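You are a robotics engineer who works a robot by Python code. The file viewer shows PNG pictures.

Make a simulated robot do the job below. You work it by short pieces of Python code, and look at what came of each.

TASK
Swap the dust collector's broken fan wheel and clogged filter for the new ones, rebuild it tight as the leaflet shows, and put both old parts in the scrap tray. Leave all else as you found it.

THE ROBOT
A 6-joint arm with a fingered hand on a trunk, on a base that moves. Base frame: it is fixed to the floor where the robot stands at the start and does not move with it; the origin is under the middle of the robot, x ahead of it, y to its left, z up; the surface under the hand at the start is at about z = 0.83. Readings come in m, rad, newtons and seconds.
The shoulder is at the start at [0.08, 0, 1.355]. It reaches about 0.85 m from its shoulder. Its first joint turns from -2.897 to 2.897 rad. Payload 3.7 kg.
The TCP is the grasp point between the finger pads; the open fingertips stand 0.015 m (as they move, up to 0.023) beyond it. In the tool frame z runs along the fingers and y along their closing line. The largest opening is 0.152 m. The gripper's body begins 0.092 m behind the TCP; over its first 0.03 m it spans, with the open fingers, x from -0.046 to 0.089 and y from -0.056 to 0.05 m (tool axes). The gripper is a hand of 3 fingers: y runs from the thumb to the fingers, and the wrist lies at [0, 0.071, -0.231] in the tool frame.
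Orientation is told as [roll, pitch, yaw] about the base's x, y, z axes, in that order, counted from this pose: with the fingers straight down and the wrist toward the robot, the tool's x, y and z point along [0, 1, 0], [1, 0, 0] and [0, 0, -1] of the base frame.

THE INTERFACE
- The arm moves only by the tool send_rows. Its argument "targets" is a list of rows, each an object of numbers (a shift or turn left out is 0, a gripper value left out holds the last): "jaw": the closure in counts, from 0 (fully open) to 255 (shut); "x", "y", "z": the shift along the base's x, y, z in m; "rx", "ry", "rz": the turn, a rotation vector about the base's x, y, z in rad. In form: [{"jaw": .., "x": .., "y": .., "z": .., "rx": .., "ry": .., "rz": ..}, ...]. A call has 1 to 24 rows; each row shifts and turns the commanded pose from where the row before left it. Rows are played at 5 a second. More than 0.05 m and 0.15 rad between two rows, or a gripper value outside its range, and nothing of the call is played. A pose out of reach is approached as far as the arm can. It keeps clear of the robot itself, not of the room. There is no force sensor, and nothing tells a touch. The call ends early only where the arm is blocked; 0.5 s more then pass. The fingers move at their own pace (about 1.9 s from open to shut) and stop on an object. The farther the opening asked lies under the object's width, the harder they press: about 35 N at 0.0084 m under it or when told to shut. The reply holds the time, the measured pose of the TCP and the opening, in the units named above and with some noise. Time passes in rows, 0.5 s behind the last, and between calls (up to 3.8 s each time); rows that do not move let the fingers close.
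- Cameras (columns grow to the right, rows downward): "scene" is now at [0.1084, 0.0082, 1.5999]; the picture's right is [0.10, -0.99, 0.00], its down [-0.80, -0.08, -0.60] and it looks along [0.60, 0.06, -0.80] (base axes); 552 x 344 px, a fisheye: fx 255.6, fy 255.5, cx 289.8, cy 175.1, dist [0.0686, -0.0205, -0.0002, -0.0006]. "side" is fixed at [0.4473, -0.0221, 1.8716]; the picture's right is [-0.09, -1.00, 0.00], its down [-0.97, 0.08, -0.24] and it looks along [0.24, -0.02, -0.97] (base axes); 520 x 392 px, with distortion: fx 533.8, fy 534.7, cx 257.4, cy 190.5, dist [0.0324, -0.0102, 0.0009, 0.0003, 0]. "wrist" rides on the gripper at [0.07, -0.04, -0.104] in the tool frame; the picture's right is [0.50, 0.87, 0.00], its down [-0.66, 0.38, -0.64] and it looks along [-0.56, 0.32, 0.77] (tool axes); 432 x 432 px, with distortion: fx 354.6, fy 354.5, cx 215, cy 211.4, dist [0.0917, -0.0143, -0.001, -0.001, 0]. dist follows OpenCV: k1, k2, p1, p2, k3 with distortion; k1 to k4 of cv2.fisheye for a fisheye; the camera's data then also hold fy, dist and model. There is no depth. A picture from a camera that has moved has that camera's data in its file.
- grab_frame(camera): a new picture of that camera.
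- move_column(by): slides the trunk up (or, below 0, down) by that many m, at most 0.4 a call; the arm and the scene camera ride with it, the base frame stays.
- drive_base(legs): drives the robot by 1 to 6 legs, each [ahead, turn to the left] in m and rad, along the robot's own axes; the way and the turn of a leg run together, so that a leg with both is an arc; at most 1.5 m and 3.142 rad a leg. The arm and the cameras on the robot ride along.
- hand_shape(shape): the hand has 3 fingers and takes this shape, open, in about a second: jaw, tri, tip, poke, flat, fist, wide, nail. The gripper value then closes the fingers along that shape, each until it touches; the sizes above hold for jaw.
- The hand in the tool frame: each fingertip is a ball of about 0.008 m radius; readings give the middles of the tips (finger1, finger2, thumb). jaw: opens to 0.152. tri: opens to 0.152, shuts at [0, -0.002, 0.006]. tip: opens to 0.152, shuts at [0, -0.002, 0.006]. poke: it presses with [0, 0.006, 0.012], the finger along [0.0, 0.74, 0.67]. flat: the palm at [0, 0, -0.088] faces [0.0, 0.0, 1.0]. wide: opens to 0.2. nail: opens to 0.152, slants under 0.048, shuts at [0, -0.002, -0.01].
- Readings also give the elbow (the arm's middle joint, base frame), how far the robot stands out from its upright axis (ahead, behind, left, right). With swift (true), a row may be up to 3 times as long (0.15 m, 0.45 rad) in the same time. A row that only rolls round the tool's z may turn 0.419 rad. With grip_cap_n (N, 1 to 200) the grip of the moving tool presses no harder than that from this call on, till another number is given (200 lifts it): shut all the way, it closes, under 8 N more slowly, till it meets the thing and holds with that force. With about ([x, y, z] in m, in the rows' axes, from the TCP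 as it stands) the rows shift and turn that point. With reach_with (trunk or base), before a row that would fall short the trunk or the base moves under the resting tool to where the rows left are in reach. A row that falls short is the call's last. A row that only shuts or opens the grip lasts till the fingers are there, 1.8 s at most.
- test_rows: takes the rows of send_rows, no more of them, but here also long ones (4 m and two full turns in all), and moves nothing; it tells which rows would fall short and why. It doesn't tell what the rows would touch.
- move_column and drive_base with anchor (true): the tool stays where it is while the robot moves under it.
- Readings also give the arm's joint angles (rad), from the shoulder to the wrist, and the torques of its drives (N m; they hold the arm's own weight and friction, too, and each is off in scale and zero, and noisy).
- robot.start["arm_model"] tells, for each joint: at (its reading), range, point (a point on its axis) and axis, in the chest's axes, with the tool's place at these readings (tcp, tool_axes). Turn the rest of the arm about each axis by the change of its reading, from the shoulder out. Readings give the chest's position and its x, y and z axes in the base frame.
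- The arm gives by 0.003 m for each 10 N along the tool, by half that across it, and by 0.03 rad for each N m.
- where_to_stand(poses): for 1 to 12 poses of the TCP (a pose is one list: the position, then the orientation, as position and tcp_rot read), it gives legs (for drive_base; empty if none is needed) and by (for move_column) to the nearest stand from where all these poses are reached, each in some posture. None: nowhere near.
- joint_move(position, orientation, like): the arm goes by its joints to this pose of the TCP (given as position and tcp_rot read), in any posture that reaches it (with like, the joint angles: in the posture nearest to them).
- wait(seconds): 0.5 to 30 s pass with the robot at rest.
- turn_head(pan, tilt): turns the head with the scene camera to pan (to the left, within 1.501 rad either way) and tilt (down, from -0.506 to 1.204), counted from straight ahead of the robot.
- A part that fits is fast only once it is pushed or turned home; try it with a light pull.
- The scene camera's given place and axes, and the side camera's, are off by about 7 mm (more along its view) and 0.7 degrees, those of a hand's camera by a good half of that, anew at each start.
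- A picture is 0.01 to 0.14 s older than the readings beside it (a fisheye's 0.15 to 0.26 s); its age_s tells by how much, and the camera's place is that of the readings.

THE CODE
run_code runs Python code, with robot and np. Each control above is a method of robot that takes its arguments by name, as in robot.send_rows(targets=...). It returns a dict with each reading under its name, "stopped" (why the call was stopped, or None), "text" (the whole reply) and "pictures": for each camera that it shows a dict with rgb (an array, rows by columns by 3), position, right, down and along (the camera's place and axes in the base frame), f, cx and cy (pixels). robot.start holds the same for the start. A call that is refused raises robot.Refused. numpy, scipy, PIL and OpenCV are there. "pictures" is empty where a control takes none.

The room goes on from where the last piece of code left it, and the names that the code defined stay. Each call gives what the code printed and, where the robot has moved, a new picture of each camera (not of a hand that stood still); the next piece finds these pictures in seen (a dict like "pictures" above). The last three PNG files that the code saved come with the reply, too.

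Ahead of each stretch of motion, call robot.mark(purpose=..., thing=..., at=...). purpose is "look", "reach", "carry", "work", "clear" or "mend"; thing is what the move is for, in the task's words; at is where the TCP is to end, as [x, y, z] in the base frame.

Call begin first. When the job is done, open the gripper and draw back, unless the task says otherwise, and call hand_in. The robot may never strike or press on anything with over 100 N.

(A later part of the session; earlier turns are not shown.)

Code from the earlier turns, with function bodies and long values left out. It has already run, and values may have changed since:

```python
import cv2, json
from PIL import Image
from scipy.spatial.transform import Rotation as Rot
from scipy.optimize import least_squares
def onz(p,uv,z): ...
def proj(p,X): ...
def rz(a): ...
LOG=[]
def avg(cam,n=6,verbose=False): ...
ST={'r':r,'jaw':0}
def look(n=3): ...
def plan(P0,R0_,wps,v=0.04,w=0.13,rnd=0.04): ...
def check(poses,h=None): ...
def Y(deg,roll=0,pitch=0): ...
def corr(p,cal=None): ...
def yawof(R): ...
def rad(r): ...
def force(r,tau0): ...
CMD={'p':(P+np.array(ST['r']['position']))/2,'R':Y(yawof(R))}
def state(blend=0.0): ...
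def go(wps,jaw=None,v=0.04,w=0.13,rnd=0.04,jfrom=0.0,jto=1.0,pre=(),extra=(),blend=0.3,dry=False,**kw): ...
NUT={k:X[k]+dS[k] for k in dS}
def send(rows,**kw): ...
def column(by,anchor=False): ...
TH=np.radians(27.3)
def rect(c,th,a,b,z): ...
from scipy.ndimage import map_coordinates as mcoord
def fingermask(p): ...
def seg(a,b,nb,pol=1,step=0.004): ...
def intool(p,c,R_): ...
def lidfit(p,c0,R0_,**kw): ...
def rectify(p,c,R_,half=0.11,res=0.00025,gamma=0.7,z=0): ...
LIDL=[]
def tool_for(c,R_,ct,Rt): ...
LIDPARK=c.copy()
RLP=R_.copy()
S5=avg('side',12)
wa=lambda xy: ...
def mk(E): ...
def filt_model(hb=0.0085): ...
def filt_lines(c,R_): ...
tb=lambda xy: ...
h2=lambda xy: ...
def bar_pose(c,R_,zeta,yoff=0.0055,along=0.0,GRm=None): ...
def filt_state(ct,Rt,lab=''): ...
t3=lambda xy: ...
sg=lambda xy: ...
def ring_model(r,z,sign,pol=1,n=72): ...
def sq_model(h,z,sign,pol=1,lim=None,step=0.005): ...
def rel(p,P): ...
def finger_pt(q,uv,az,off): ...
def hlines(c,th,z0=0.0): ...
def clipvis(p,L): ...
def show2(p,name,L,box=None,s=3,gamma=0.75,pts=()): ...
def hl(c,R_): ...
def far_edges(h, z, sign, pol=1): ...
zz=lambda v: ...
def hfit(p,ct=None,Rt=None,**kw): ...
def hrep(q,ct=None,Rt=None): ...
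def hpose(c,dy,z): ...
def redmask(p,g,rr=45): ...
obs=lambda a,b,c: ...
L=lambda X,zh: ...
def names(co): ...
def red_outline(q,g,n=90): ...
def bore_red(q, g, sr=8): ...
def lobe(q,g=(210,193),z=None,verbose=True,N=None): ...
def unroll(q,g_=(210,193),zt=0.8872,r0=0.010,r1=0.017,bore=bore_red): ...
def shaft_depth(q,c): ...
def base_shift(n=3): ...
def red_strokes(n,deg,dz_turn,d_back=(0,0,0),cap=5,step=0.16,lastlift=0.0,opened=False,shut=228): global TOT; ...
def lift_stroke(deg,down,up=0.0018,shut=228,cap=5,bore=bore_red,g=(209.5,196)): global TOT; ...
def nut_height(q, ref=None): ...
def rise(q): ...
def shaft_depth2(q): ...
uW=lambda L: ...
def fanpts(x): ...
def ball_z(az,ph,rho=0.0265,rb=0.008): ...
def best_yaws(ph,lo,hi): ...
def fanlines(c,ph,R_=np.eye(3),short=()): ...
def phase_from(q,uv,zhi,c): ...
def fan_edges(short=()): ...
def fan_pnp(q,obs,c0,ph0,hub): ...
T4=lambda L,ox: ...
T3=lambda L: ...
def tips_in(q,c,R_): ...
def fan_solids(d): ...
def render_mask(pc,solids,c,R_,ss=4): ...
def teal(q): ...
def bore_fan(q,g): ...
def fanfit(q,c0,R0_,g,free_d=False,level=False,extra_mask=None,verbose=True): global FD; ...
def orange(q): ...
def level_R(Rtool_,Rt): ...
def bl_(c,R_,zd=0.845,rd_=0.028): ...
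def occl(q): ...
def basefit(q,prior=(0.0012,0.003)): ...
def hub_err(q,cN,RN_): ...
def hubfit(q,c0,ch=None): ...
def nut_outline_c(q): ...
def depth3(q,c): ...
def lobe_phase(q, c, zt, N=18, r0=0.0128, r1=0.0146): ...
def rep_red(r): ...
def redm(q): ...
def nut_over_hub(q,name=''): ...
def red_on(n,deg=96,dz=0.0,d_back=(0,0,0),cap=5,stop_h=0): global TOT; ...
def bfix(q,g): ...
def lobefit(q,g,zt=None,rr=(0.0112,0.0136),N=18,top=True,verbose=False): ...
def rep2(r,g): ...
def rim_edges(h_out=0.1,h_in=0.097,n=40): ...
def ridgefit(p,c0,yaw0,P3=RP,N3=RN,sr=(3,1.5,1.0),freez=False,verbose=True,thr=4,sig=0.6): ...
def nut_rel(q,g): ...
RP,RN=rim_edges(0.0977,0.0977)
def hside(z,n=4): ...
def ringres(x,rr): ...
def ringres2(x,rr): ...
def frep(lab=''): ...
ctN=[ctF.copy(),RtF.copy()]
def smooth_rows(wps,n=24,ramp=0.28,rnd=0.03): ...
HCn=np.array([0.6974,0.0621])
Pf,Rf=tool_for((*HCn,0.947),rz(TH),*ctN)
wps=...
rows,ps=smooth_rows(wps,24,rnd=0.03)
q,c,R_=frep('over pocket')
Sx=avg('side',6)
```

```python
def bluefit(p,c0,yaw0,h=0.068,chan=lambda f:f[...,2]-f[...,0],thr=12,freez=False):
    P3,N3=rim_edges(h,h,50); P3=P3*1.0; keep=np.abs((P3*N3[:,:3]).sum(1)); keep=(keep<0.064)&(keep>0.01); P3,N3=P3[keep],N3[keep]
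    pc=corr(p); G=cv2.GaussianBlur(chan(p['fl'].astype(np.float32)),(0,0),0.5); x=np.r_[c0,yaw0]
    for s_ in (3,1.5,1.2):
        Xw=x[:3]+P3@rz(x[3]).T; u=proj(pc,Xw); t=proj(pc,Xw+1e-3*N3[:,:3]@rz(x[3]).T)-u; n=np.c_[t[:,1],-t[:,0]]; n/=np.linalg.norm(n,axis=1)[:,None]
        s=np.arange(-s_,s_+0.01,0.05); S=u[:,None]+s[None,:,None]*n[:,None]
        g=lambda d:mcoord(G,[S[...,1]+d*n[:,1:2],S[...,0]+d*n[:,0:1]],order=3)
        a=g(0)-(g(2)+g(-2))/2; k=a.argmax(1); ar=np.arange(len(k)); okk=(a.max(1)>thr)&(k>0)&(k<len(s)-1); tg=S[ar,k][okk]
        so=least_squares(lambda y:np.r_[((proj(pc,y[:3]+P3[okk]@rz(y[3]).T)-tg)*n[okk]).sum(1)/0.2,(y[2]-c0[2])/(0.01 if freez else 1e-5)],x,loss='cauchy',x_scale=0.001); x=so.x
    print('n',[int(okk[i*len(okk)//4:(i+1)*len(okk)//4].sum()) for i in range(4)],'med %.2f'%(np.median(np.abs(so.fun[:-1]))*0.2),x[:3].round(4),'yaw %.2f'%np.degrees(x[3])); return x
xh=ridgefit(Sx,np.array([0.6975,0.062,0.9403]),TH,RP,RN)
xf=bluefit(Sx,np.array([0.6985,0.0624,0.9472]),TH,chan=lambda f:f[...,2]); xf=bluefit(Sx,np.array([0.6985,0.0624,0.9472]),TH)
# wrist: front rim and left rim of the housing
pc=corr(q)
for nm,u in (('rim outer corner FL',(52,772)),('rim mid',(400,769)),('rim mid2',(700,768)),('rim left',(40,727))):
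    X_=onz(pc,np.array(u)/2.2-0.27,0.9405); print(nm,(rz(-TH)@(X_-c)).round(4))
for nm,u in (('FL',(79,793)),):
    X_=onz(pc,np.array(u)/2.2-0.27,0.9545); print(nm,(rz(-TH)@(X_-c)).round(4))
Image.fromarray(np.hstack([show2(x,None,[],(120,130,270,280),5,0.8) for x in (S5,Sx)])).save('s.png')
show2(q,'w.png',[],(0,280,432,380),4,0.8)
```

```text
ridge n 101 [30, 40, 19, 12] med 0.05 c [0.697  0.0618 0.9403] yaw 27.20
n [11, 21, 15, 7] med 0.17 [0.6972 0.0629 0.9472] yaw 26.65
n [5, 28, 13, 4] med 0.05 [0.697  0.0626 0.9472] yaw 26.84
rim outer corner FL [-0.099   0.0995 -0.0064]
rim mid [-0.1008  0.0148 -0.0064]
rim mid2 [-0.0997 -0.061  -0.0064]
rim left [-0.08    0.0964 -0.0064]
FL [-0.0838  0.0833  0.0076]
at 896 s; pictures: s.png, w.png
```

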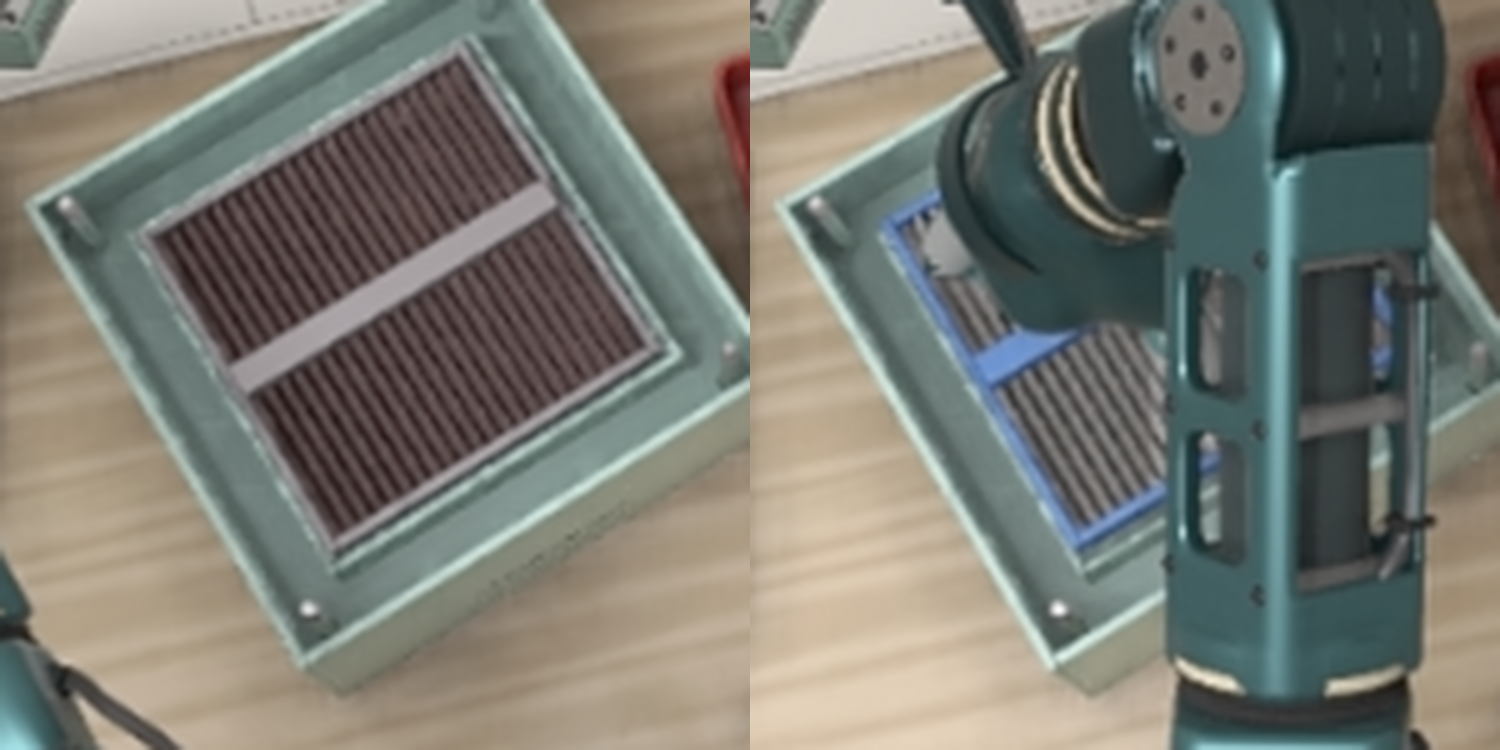

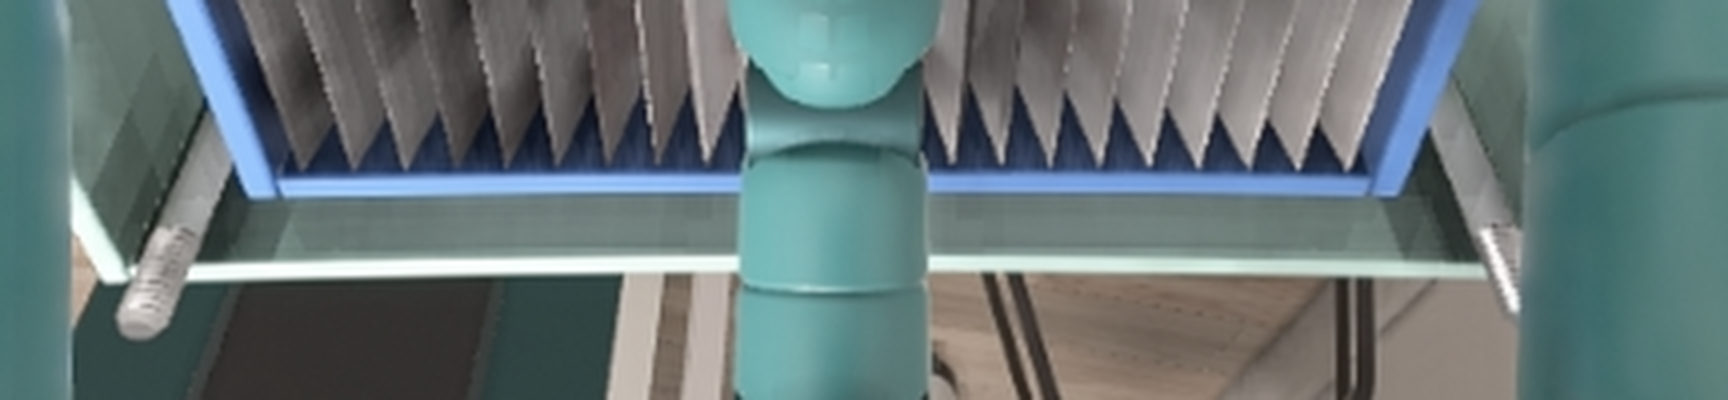

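```python
tauF=np.array(ST['r']['joint torques'])
r=send([dict(x=-0.0001,y=-0.0004,z=-0.002,rz=np.radians(0.35)),dict(z=-0.003),dict(z=-0.003),dict(z=-0.001)]); state(); q,c,R_=frep('mouth'); Sx=avg('side',4)
print(force(r,tauF)[0].round(1)); xf=bluefit(Sx,np.array([0.6972,0.0622,0.938]),TH)
show2(Sx,'s.png',[],(120,130,270,280),6,0.8)
```

```text
t 896.8 cmd [0.7024 0.0641 0.9364] yaw -91.4 err mm [ 0.1 -0.1  0.5] deg [ 0.12  0.22 -0.26] gap 0.0184 h 1.3854 q [0.361, 0.483, 0.0, 1.482, 0.745, -1.906, 1.763]
edges 92 of 107 med 0.18 c [0.6974 0.0621 0.9383] rpy [ 0.18  0.07 27.53]
mouth in tool mm [-0.06 -0.38 -0.09] [ 0.1  -1.1  -0.09] (array([0.0156, 0.0178, 0.016 ]), array([-0.0122, -0.011 , -0.0106])) 0.0184
[ 0.3  0.7 -1.4]
n [5, 28, 13, 4] med 0.05 [0.6973 0.0625 0.938 ] yaw 27.46
at 897 s; pictures: scene, wrist, side, s.png
```

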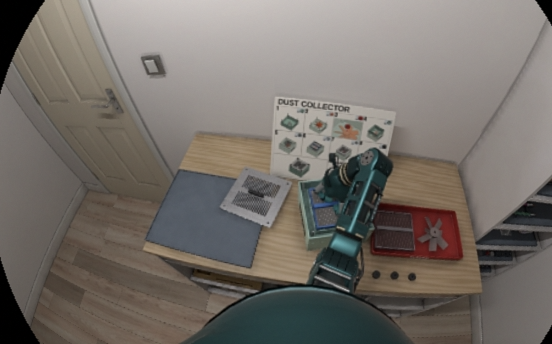

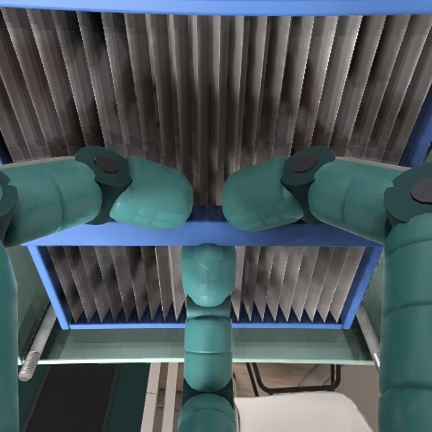

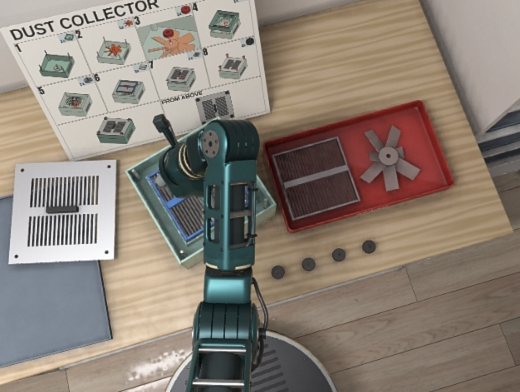

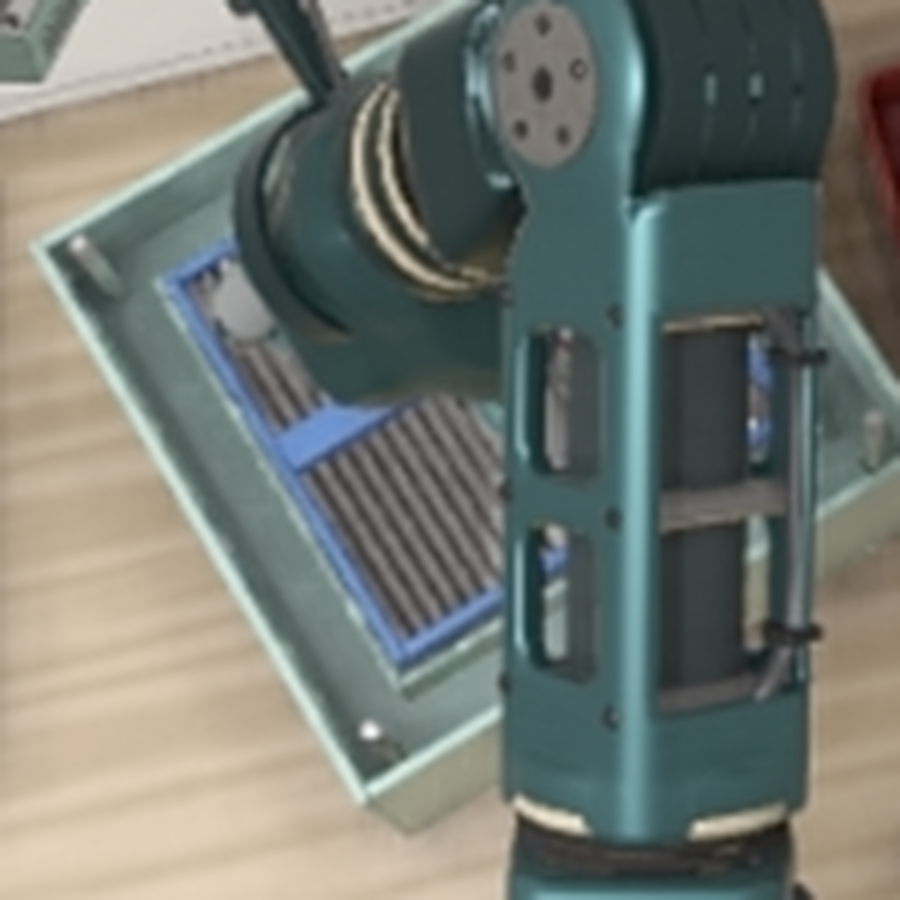

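```python
r=send([dict(z=-0.002),dict(z=-0.003),dict(z=-0.003),dict(z=-0.001)]); state(); q,c,R_=frep('seat'); print(force(r,tauF)[0].round(1))
print(LIDPARK,RLP, [l.shape for l in LIDL] if isinstance(LIDL,list) else type(LIDL))
```

```text
t 897.9 cmd [0.7024 0.0641 0.9274] yaw -91.4 err mm [0.9 0.4 0.9] deg [ 0.07  0.15 -0.24] gap 0.0187 h 1.3855 q [0.36, 0.478, 0.0, 1.457, 0.738, -1.883, 1.74]
edges 91 of 106 med 0.22 c [0.6976 0.0621 0.9303] rpy [ 0.01 -0.33 27.4 ]
seat in tool mm [-0.1  -0.27 -0.19] [ 0.19 -0.7   0.01] (array([0.0146, 0.0178, 0.0159]), array([-0.0118, -0.011 , -0.0122])) 0.0187
[-0.2  0.  -2.1]
[0.7004 0.3389 0.8453] [[ 0.0432 -0.9991 -0.0018]
 [ 0.9991  0.0432 -0.001 ]
 [ 0.0011 -0.0017  1.    ]] [(5, 3), (5, 3), (5, 3), (5, 3), (5, 3), (5, 3), (5, 3), (5, 3), (5, 3), (5, 3), (5, 3), (5, 3), (5, 3), (5, 3), (5, 3), (5, 3), (5, 3), (5, 3), (5, 3), (5, 3), (5, 3), (5, 3), (5, 3), (5, 3), (5, 3), (5, 3), (5, 3), (5, 3), (5, 3), (5, 3), (5, 3), (5, 3), (5, 3), (5, 3)]
at 898 s; pictures: scene, wrist, side
```

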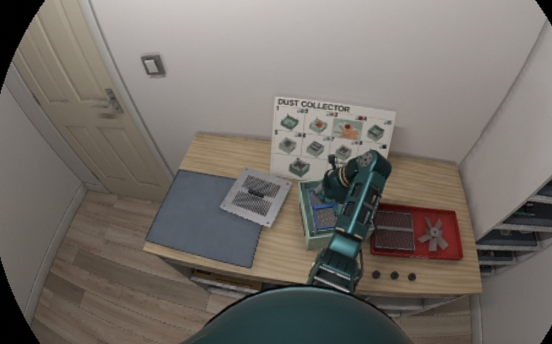

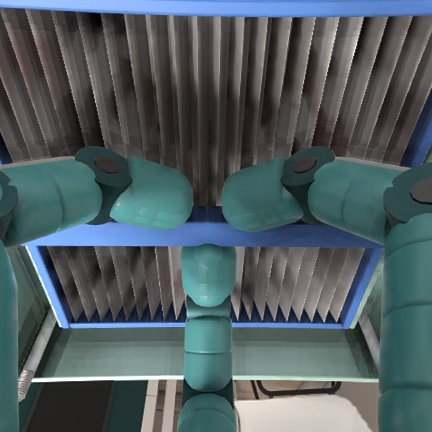

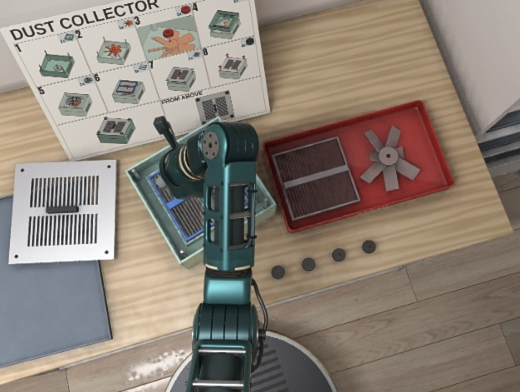

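```python
robot.mark(purpose="clear",thing="new filter",at=[0.70,0.07,0.985])
send([dict(jaw=185),dict(z=0.006)],grip_cap_n=10)
robot.mark(purpose="reach",thing="lid",at=[0.695,0.339,0.863])
rows,ps=smooth_rows([((0.7024,0.066,0.985),Y(-100)),((0.698,0.21,0.988),Y(-90)),((0.696,0.30,0.965),Y(-74))],12,rnd=0.03); send(rows); state()
r=robot.hand_shape(shape='jaw'); ST['r']=r; ST['jaw']=0
go([((0.6948,0.3390,0.915),Y(-63)),((0.6948,0.3390,0.892),Y(-62.5))],jaw=188,jfrom=0,jto=0.6,v=0.015,rnd=0.02)
q=look(4); c,R_=lidfit(q,LIDPARK,RLP,search=(6,4,3,2,1.5))
show2(q,'w.png',[c+l@R_.T for l in LIDL],(0,0,432,432),2.2,0.8)
S10=avg('side',6); show2(S10,'s.png',[],(120,110,290,280),6,0.8)
```

```text
reach ############ max step 0.0319
t 902.5 cmd [0.696 0.3   0.965] yaw -74.0 err mm [-1.   0.3  1.3] deg [ 0.06  0.   -0.22] gap 0.0404 h 1.3854 q [-0.14, 0.674, 0.0, 1.243, 0.709, -1.761, 1.881]
t 905.9 cmd [0.6948 0.339  0.892 ] yaw -62.5 err mm [ 0.5  0.7 -0.7] deg [-0.14  0.24 -0.2 ] gap 0.044 h 1.3854 q [-0.208, 0.799, 0.0, 0.716, 0.698, -1.541, 1.524]
edges 350 of 379 med 0.26 c [0.6993 0.3389 0.8439] rpy [ 0.1  -0.03 87.35]
at 906 s; pictures: scene, wrist, side, w.png, s.png
```

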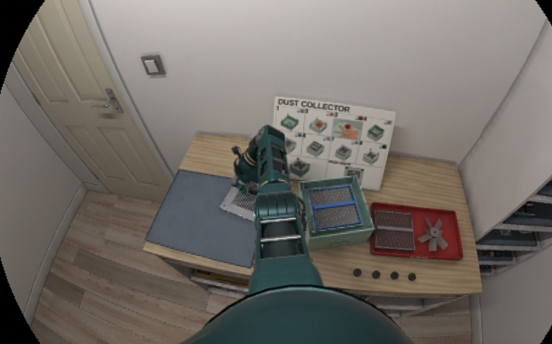

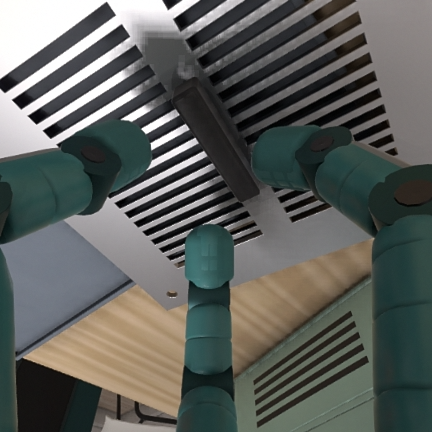

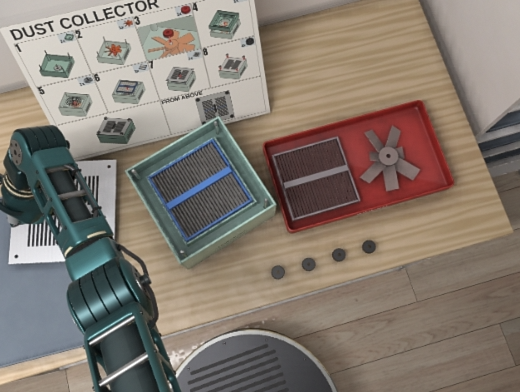

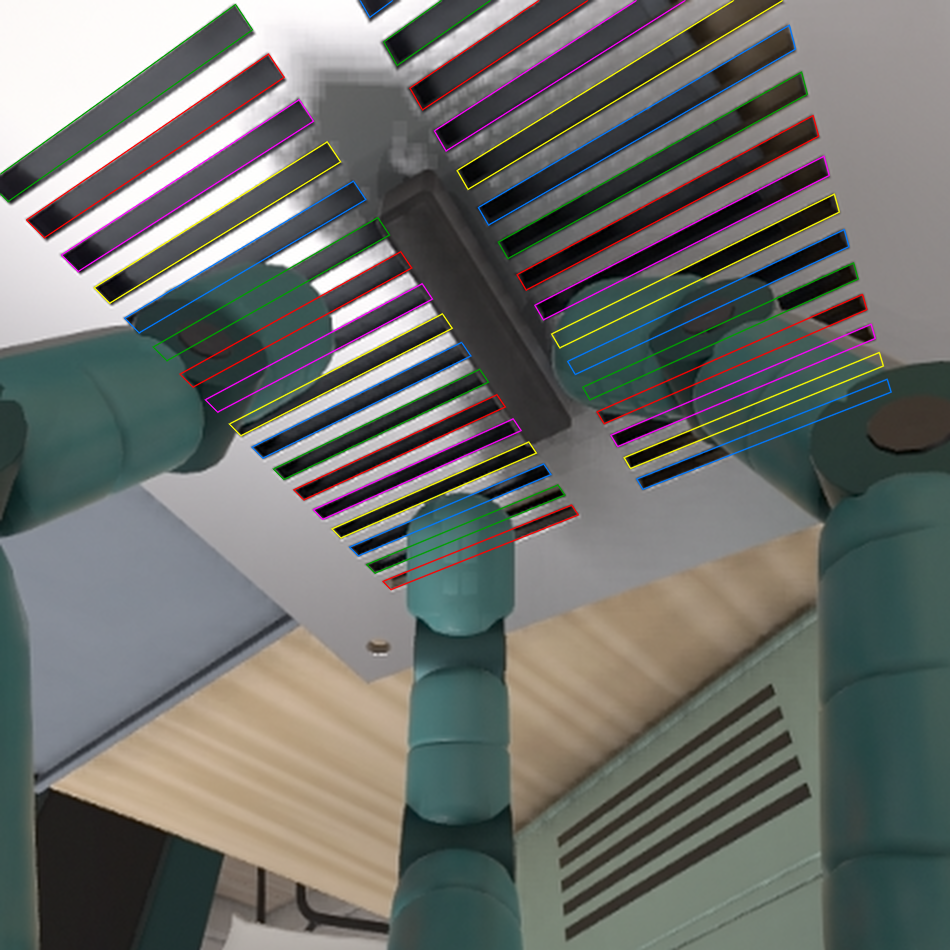

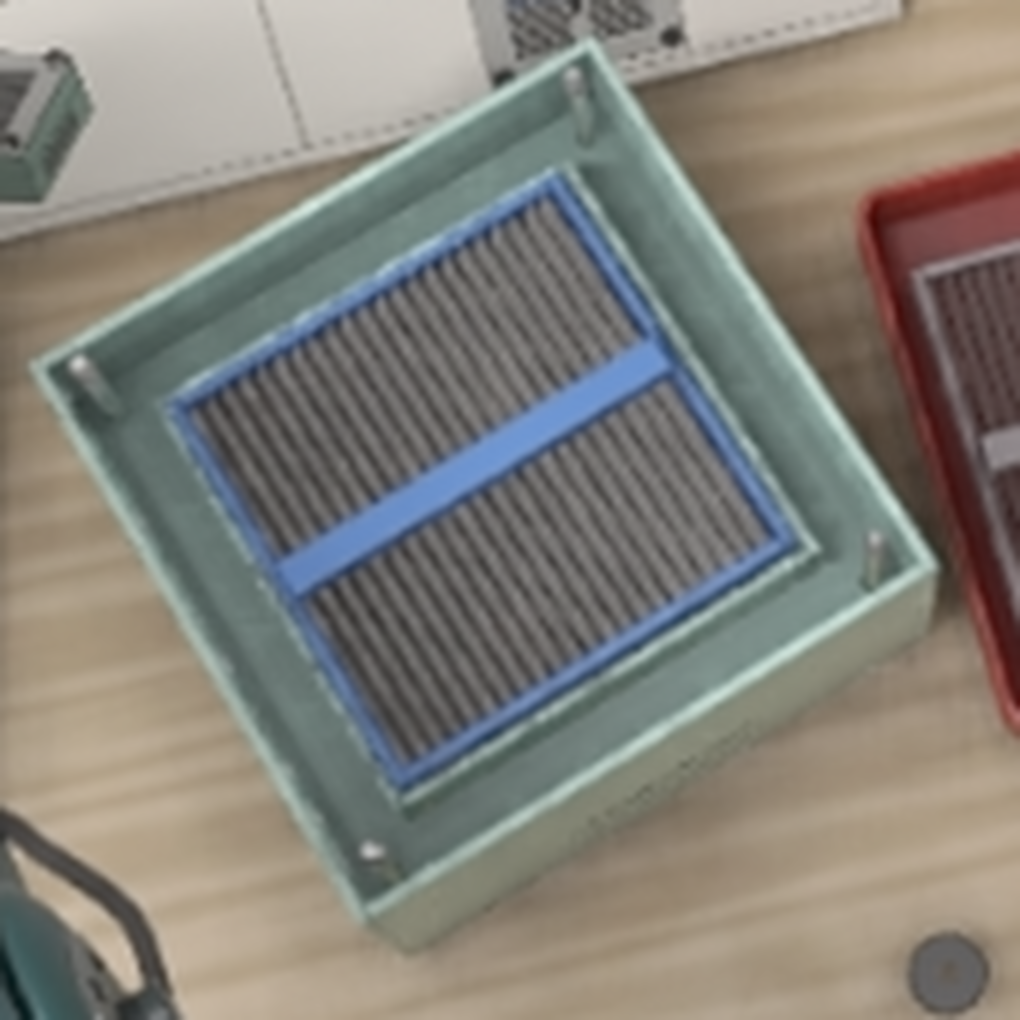

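```python
yl=np.degrees(np.arctan2(R_[1,0],R_[0,0])); nrm=rz(np.radians(yl-90))[:,0]
tgt=c-0.0055*nrm+[0,0,0.018]; d=tgt-q['P']; print(d,yl)
go([(tuple(CMD['p']+d),Y(yl-150+(yawof(CMD['R'])-yawof(q['R']))))],v=0.012,jaw=196,jto=0.6,blend=0)
q=look(4); c,R_=lidfit(q,c,R_,search=(4,3,2,1.5)); print('rel',(c-q['P']).round(4),rad(ST['r'])); tauL=np.array(ST['r']['joint torques'])
for i in (95,96,97,98,99):
    x=LOG[i]; print(i,x['P'].round(4),np.hypot(x['tips'][:,0],x['tips'][:,1]).round(4),x['tips'][:,2])
Image.fromarray(np.hstack([show2(x,None,[],(100,90,320,300),4,0.8) for x in (LOG[97],q)])).save('w.png')
```

```text
[-0.0011 -0.0003 -0.029 ] 87.34567696712651
t 907.2 cmd [0.6938 0.3389 0.8628] yaw -62.6 err mm [-0.5  0.   2.2] deg [ 0.02 -0.17 -0.14] gap 0.0365 h 1.3854 q [-0.209, 0.838, 0.0, 0.524, 0.707, -1.419, 1.421]
edges 265 of 353 med 0.26 c [0.6974 0.3382 0.845 ] rpy [ 0.4   0.51 87.2 ]
rel [ 0.005  -0.0012 -0.0202] (array([0.0254, 0.0259, 0.0267]), array([0.0063, 0.0064, 0.0061]))
95 [0.6937 0.0651 0.9633] [0.0179 0.0142 0.0158] [0.0066 0.0072 0.0065]
96 [0.6938 0.0664 0.9682] [0.0179 0.0092 0.0093] [0.0066 0.0062 0.0043]
97 [0.6934 0.0646 0.993 ] [0.0199 0.0086 0.0086] [0.0068 0.0061 0.0029]
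98 [0.6902 0.3386 0.8952] [0.0199 0.0086 0.0082] [0.0068 0.0061 0.0025]
99 [0.6931 0.3378 0.8654] [0.0199 0.0086 0.0082] [0.0068 0.0061 0.0025]
at 907 s; pictures: scene, wrist, side, w.png
```

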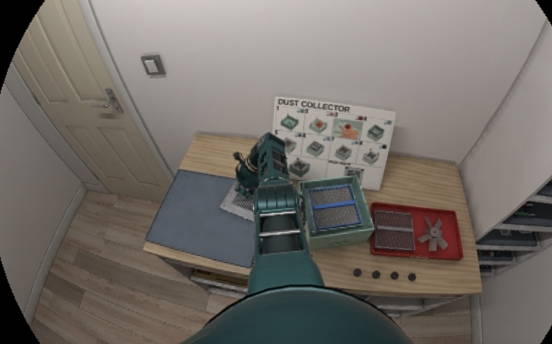

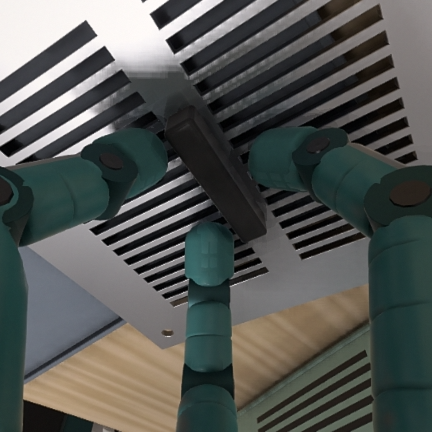

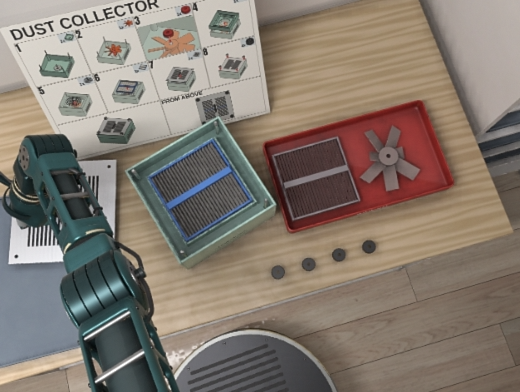

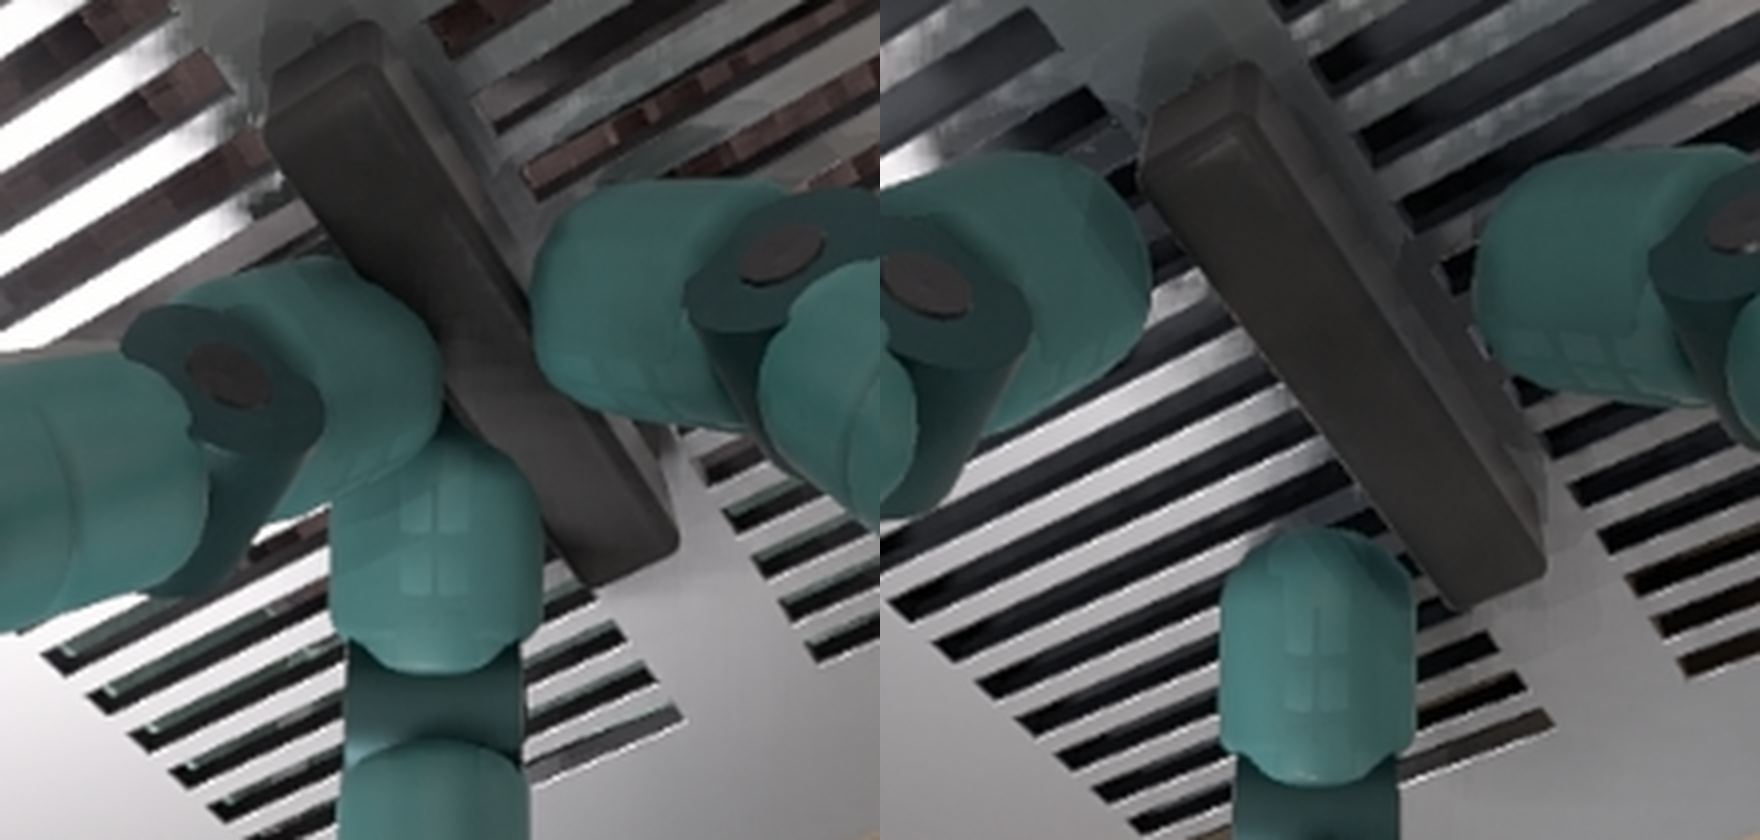

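```python
r=send([dict(y=-0.0006,z=-0.002),dict(z=-0.0012),dict(z=0.0)]); state(); q=look(3); c,R_=lidfit(q,c,R_,search=(4,3,2,1.5)); print('rel',(c-q['P']).round(4),rad(r),force(r,tauL)[0].round(1))
r=send([dict(jaw=235)]+[dict(z=0.0)]*4,grip_cap_n=12); q=look(3); c,R_=lidfit(q,c,R_,search=(5,3,2,1.5)); print('rel',(c-q['P']).round(4),rad(r),r['finger_gap']); ctL,RtL=intool(q,c,R_); qg=q; ctN=[ctL.copy(),RtL.copy()]
def lrep(lab='',n=3):
    q=look(n); c,R_=lidfit(q,q['P']+q['R']@ctN[0],q['R']@ctN[1],search=(5,3,2,1.5)); a,b=intool(q,c,R_); ctN[0],ctN[1]=a,b
    print(lab,'in tool mm',((a-ctL)*1000).round(2),np.degrees(Rot.from_matrix(b@RtL.T).as_rotvec()).round(2),rad(ST['r']),ST['r']['finger_gap']); return q,c,R_
robot.mark(purpose="carry",thing="lid",at=[0.695,0.066,0.962])
r=send([dict(z=0.001),dict(z=0.003),dict(z=0.004),dict(z=0.004),dict(z=0.002)]); state(); q,c,R_=lrep()
Image.fromarray(np.hstack([show2(x,None,[],(100,90,320,300),4,0.8) for x in (qg,q)])).save('w.png')
```

```text
t 907.8 cmd [0.6938 0.3383 0.8596] yaw -62.6 err mm [0.6 0.4 2.6] deg [ 0.12 -0.3  -0.11] gap 0.0365 h 1.3857 q [-0.208, 0.85, 0.0, 0.487, 0.71, -1.401, 1.403]
edges 227 of 346 med 0.23 c [0.6973 0.3385 0.8441] rpy [-0.08  0.36 87.43]
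rel [ 0.0027 -0.0006 -0.0181] (array([0.0254, 0.0259, 0.0267]), array([0.0063, 0.0064, 0.0061])) [ 1.8 -0.6 -4.4]
edges 262 of 307 med 0.23 c [0.6991 0.3397 0.8439] rpy [-0.1   0.01 87.41]
rel [ 0.0052  0.0004 -0.0157] (array([0.0176, 0.0126, 0.0132]), array([0.0054, 0.0028, 0.0039])) 0.0202
t 910.4 cmd [0.6938 0.3383 0.8736] yaw -62.6 err mm [-0.3  0.7  1.5] deg [ 0.04 -0.09 -0.23] gap 0.0181 h 1.3861 q [-0.208, 0.808, 0.0, 0.63, 0.702, -1.478, 1.47]
edges 94 of 306 med 0.39 c [0.6994 0.3397 0.8622] rpy [ 3.69 -3.4  86.22]
 in tool mm [ 0.82  0.69 -1.84] [ 4.77 -1.39  1.02] (array([0.018 , 0.009 , 0.0088]), array([0.0059, 0.0022, 0.002 ])) 0.0181
at 911 s; pictures: scene, wrist, side, w.png
```

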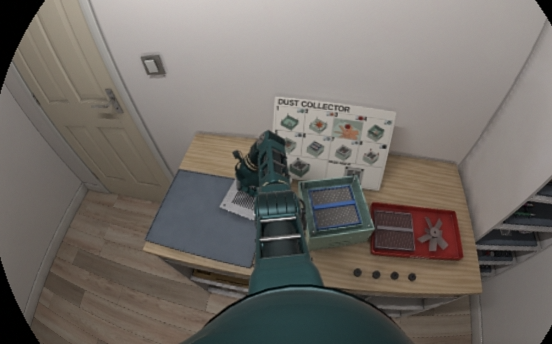

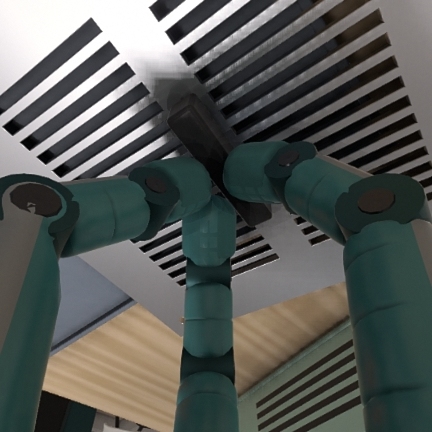

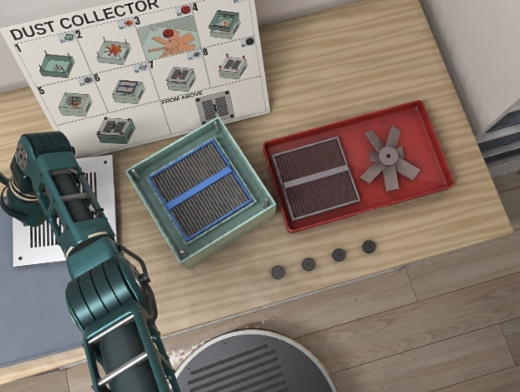

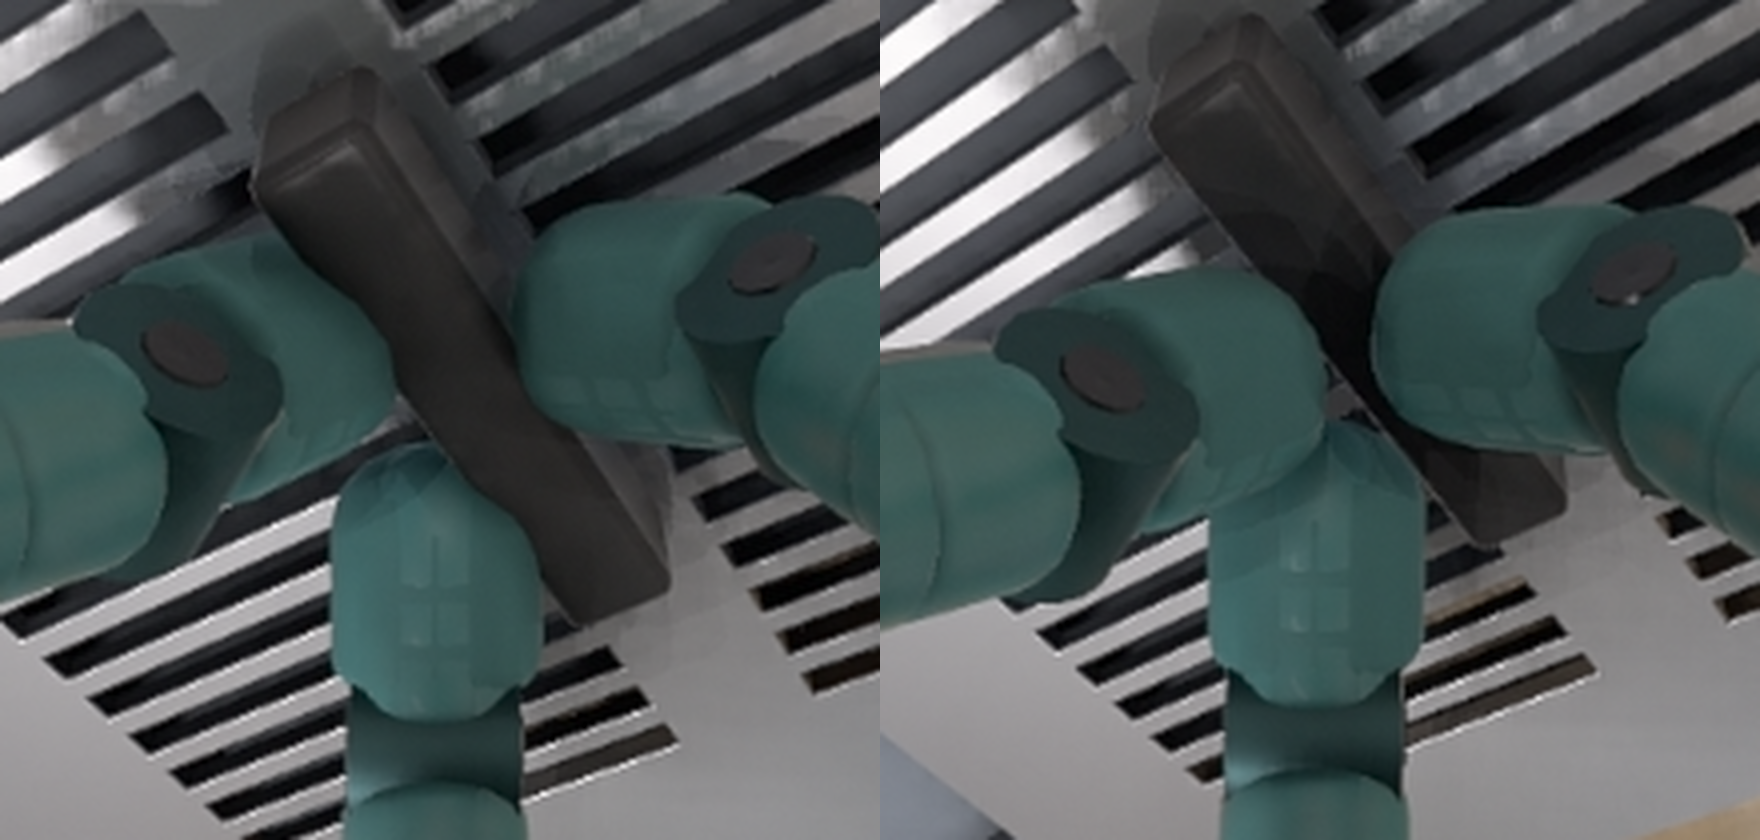

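```python
q=look(4); res=[]
for dz in (0,-0.003,-0.006,-0.009):
    for rx_,ry_ in ((0,0),(3,-3),(0,-4),(0,4),(-3,0),(3,0)):
        import io,contextlib
        b_=io.StringIO()
        with contextlib.redirect_stdout(b_):
            c,R_=lidfit(q,q['P']+q['R']@ctL+[0,0,dz],Rot.from_euler('xy',[rx_,ry_],degrees=True).as_matrix()@q['R']@RtL,search=(6,4,3,2,1.5))
        s=b_.getvalue().split(); res.append((int(s[1]),float(s[5]),c,R_,b_.getvalue()))
res.sort(key=lambda x:-x[0])
for x in res[:4]: print(x[4],end='')
c,R_=res[0][2:4]; print('P',q['P'],'rel',c-q['P'],rad(ST['r']))
show2(q,'w.png',[c+l@R_.T for l in LIDL],(0,0,432,432),2.2,0.8)
```

```text
edges 271 of 317 med 0.27 c [0.7004 0.3393 0.849 ] rpy [-2.46  1.66 91.09]
edges 271 of 317 med 0.27 c [0.7004 0.3393 0.849 ] rpy [-2.46  1.65 91.09]
edges 271 of 317 med 0.28 c [0.7004 0.3393 0.849 ] rpy [-2.46  1.66 91.09]
edges 271 of 317 med 0.27 c [0.7004 0.3393 0.849 ] rpy [-2.46  1.66 91.09]
P [0.6931 0.3395 0.876 ] rel [ 0.0072 -0.0002 -0.027 ] (array([0.018 , 0.009 , 0.0088]), array([0.0059, 0.0022, 0.002 ]))
at 911 s; pictures: w.png
```

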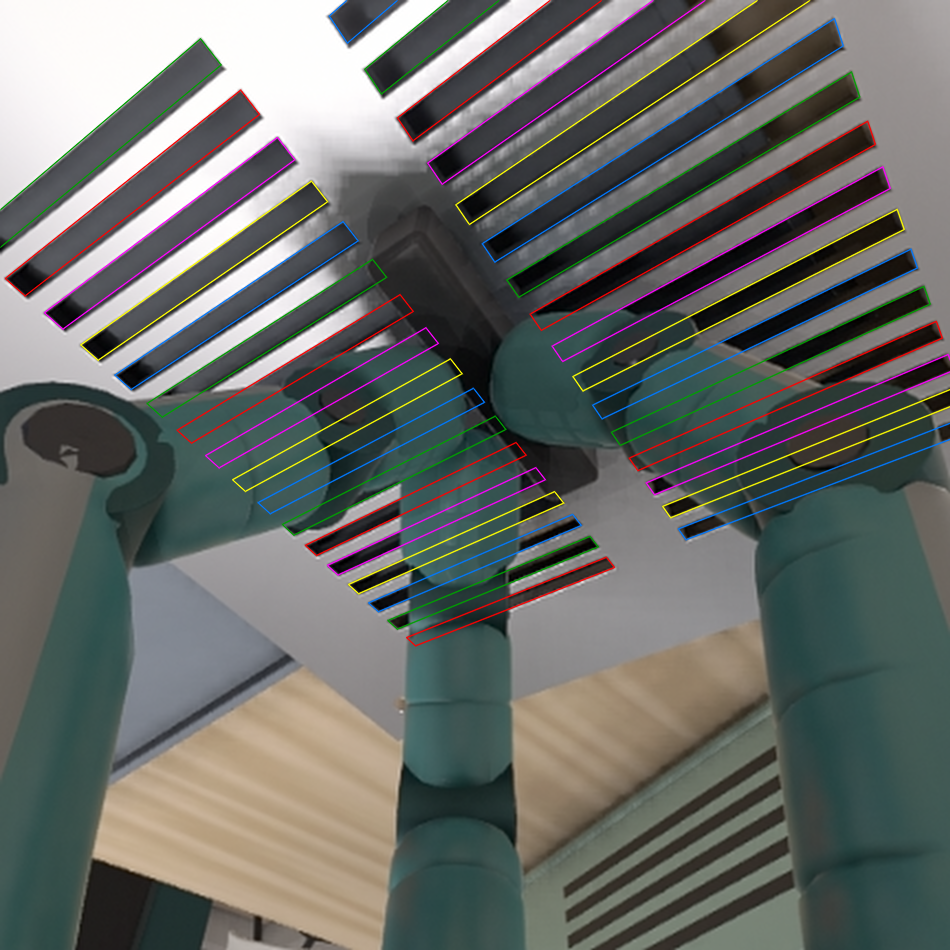

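```python
robot.mark(purpose="mend",thing="lid (regrip)",at=[0.695,0.339,0.846])
send([dict(z=-0.002),dict(z=-0.003),dict(z=-0.001),dict(jaw=190),dict(z=0.008),dict(z=0.012),dict(z=0.004)],grip_cap_n=12)
r=robot.hand_shape(shape='nail'); ST['r']=r; ST['jaw']=0
send([dict(jaw=186),dict(z=0.0)])
column(-0.022)
q=look(4); c,R_=lidfit(q,np.array([0.700,0.3393,0.8442]),rz(np.radians(90.5)),search=(8,6,4,3,2,1.5)); print('rel',(c-q['P']).round(4),rad(ST['r']))
show2(q,'w.png',[c+l@R_.T for l in LIDL],(0,0,432,432),2.2,0.8)
```

```text
t 917.8 cmd [0.6938 0.3383 0.8696] yaw -62.6 err mm [0.4 1.  0.4] deg [ 0.09 -0.17 -0.14] gap 0.0405 h 1.3675 q [-0.209, 0.791, 0.0, 0.723, 0.698, -1.532, 1.518]
edges 301 of 345 med 0.28 c [0.698  0.3395 0.845 ] rpy [-0.05 -0.17 91.28]
rel [ 0.005  -0.0006 -0.0249] (array([0.0285, 0.0281, 0.029 ]), array([-0.0098, -0.0101, -0.0102]))
at 918 s; pictures: scene, wrist, side, w.png
```

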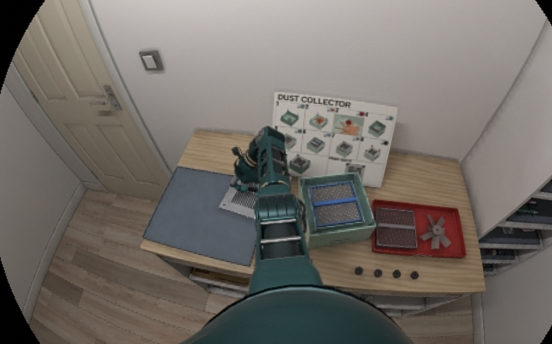

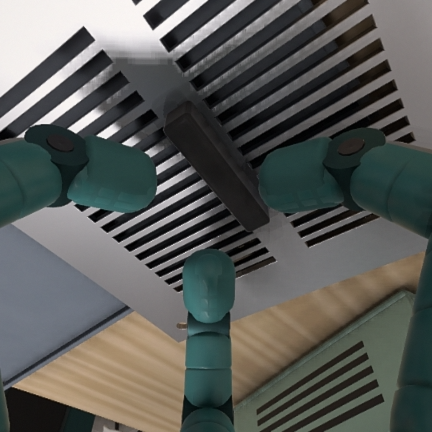

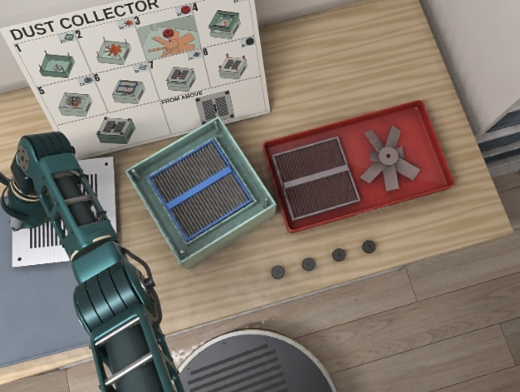

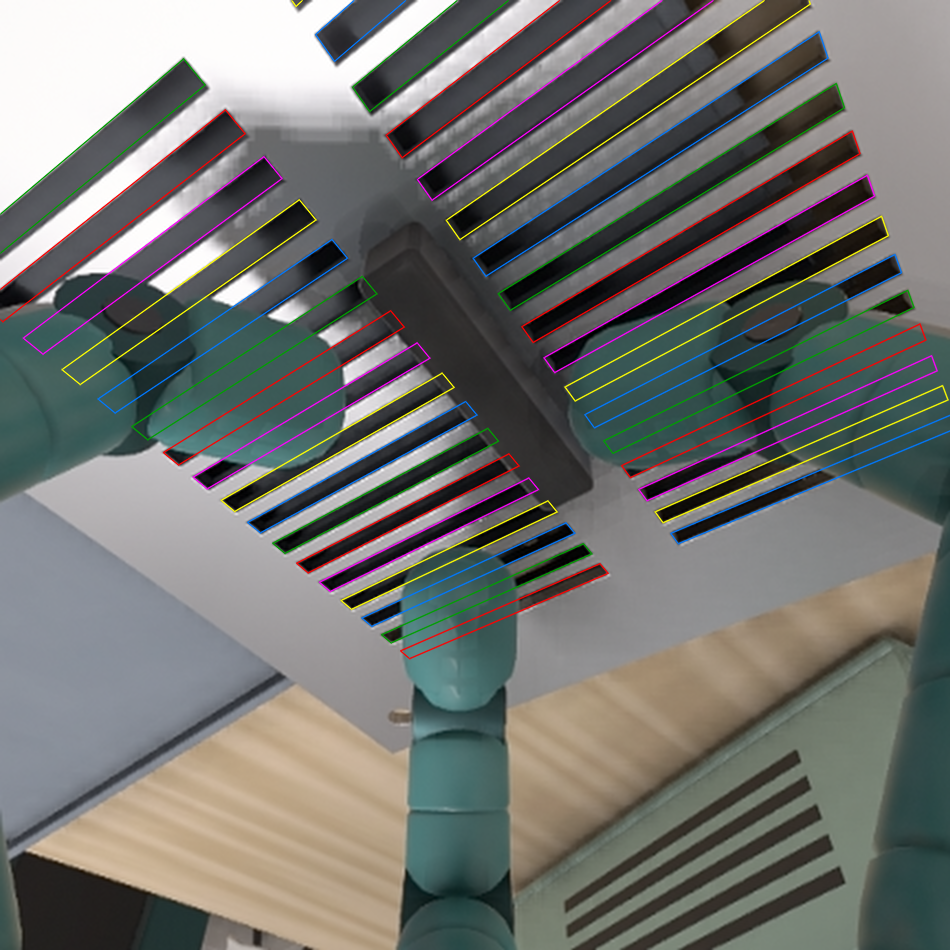

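```python
pc=corr(q)
for z in (0.010,0.012,0.014,0.016):
    print(z,[ (R_.T@(onz(pc,np.array(u)/2.2-0.27,c[2]+z)-c))[:2].round(4) for u in ((419,243),(367,283),(592,487),(550,510))])
yl=np.degrees(np.arctan2(R_[1,0],R_[0,0])); nrm=rz(np.radians(yl-90))[:,0]
tgt=c-0.0055*nrm+[0,0,0.0018]; d=tgt-q['P']; print(d,yl)
go([(tuple(CMD['p']+d),Y(yl-150+0.15))],v=0.01,jaw=190,jto=0.5,blend=0)
q=look(4); c,R_=lidfit(q,c,R_,search=(4,3,2,1.5)); print('rel',(c-q['P']).round(4),rad(ST['r']),ST['r']['joint torques'])
show2(q,'w.png',[],(100,90,320,320),4,0.7)
```

```text
Traceback (most recent call last):
  File "code248", line 3, in <module>
    print(z,[ (R_.T@(onz(pc,np.array(u)/2.2-0.27,c[2]+z)-c))[:2].round(4) for u in ((419,243),(367,283),(592,487),(550,510))])
                     ~~~^^^^^^^^^^^^^^^^^^^^^^^^^^^^^^^^
  File "code4", line 19, in onz
    d=ray(p,uv); o=np.array(p['position'])
  File "code4", line 15, in ray
    n=nrm(p,uv); d=np.c_[n,np.ones(len(n))]@RR(p).T
TypeError: 'numpy.ndarray' object is not callable
at 918 s; pictures: none, as the robot has not moved
```

```python
import linecache,re
src=''.join(linecache.getlines('code4')); i=src.index('def nrm'); j=src.index('\ndef ',i+5); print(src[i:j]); exec(src[i:j],globals())
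print(onz(corr(q),(200,200),0.845))
# names defined as functions in earlier pieces that are no longer callable
bad=set()
for k in range(1,250):
    for m in re.finditer(r'^def (\w+)',''.join(linecache.getlines('code%d'%k)),re.M):
        if not callable(globals().get(m.group(1))): bad.add(m.group(1))
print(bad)
```

```text
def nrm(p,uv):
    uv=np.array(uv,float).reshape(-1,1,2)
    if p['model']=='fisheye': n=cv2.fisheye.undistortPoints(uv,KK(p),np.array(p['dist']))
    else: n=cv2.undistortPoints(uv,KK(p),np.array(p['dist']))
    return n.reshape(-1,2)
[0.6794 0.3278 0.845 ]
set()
at 918 s; pictures: none, as the robot has not moved
```

```python
pc=corr(q)
for z in (0.010,0.012,0.014,0.016):
    print(z,[ (R_.T@(onz(pc,np.array(u)/2.2-0.27,c[2]+z)-c))[:2].round(4) for u in ((419,243),(367,283),(592,487),(550,510))])
yl=np.degrees(np.arctan2(R_[1,0],R_[0,0])); nv=rz(np.radians(yl-90))[:,0]
tgt=c-0.0055*nv+[0,0,0.0018]; d=tgt-q['P']; print(d,yl)
go([(tuple(CMD['p']+d),Y(yl-150+0.15))],v=0.01,jaw=190,jto=0.5,blend=0)
q=look(4); c,R_=lidfit(q,c,R_,search=(4,3,2,1.5)); print('rel',(c-q['P']).round(4),rad(ST['r']),ST['r']['joint torques'])
show2(q,'w.png',[],(100,90,320,320),4,0.7)
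```

```text
0.01 [array([ 0.0285, -0.006 ]), array([0.0277, 0.0051]), array([-0.0315, -0.0042]), array([-0.0323,  0.0059])]
0.012 [array([ 0.0291, -0.0066]), array([0.0284, 0.0043]), array([-0.0299, -0.0049]), array([-0.0306,  0.005 ])]
0.014 [array([ 0.0298, -0.0072]), array([0.0291, 0.0035]), array([-0.0282, -0.0055]), array([-0.0289,  0.0042])]
0.016 [array([ 0.0304, -0.0078]), array([0.0297, 0.0027]), array([-0.0265, -0.0062]), array([-0.0272,  0.0034])]
[-0.0005 -0.0007 -0.0231] 91.2812210260393
t 918.9 cmd [0.6935 0.3381 0.8467] yaw -58.6 err mm [-0.5 -1.   0.8] deg [ 0.03 -0.18 -0.2 ] gap 0.0397 h 1.3651 q [-0.208, 0.859, 0.0, 0.496, 0.7, -1.457, 1.365]
edges 303 of 351 med 0.21 c [0.6991 0.3378 0.8453] rpy [-0.07  0.11 91.33]
rel [ 0.0063  0.0004 -0.0019] (array([0.028 , 0.0272, 0.0276]), array([-0.0094, -0.0101, -0.0103])) [-0.13, 14.41, -0.21, 4.29, 0.55, -0.04, 0.01]
at 919 s; pictures: scene, wrist, side, w.png
```

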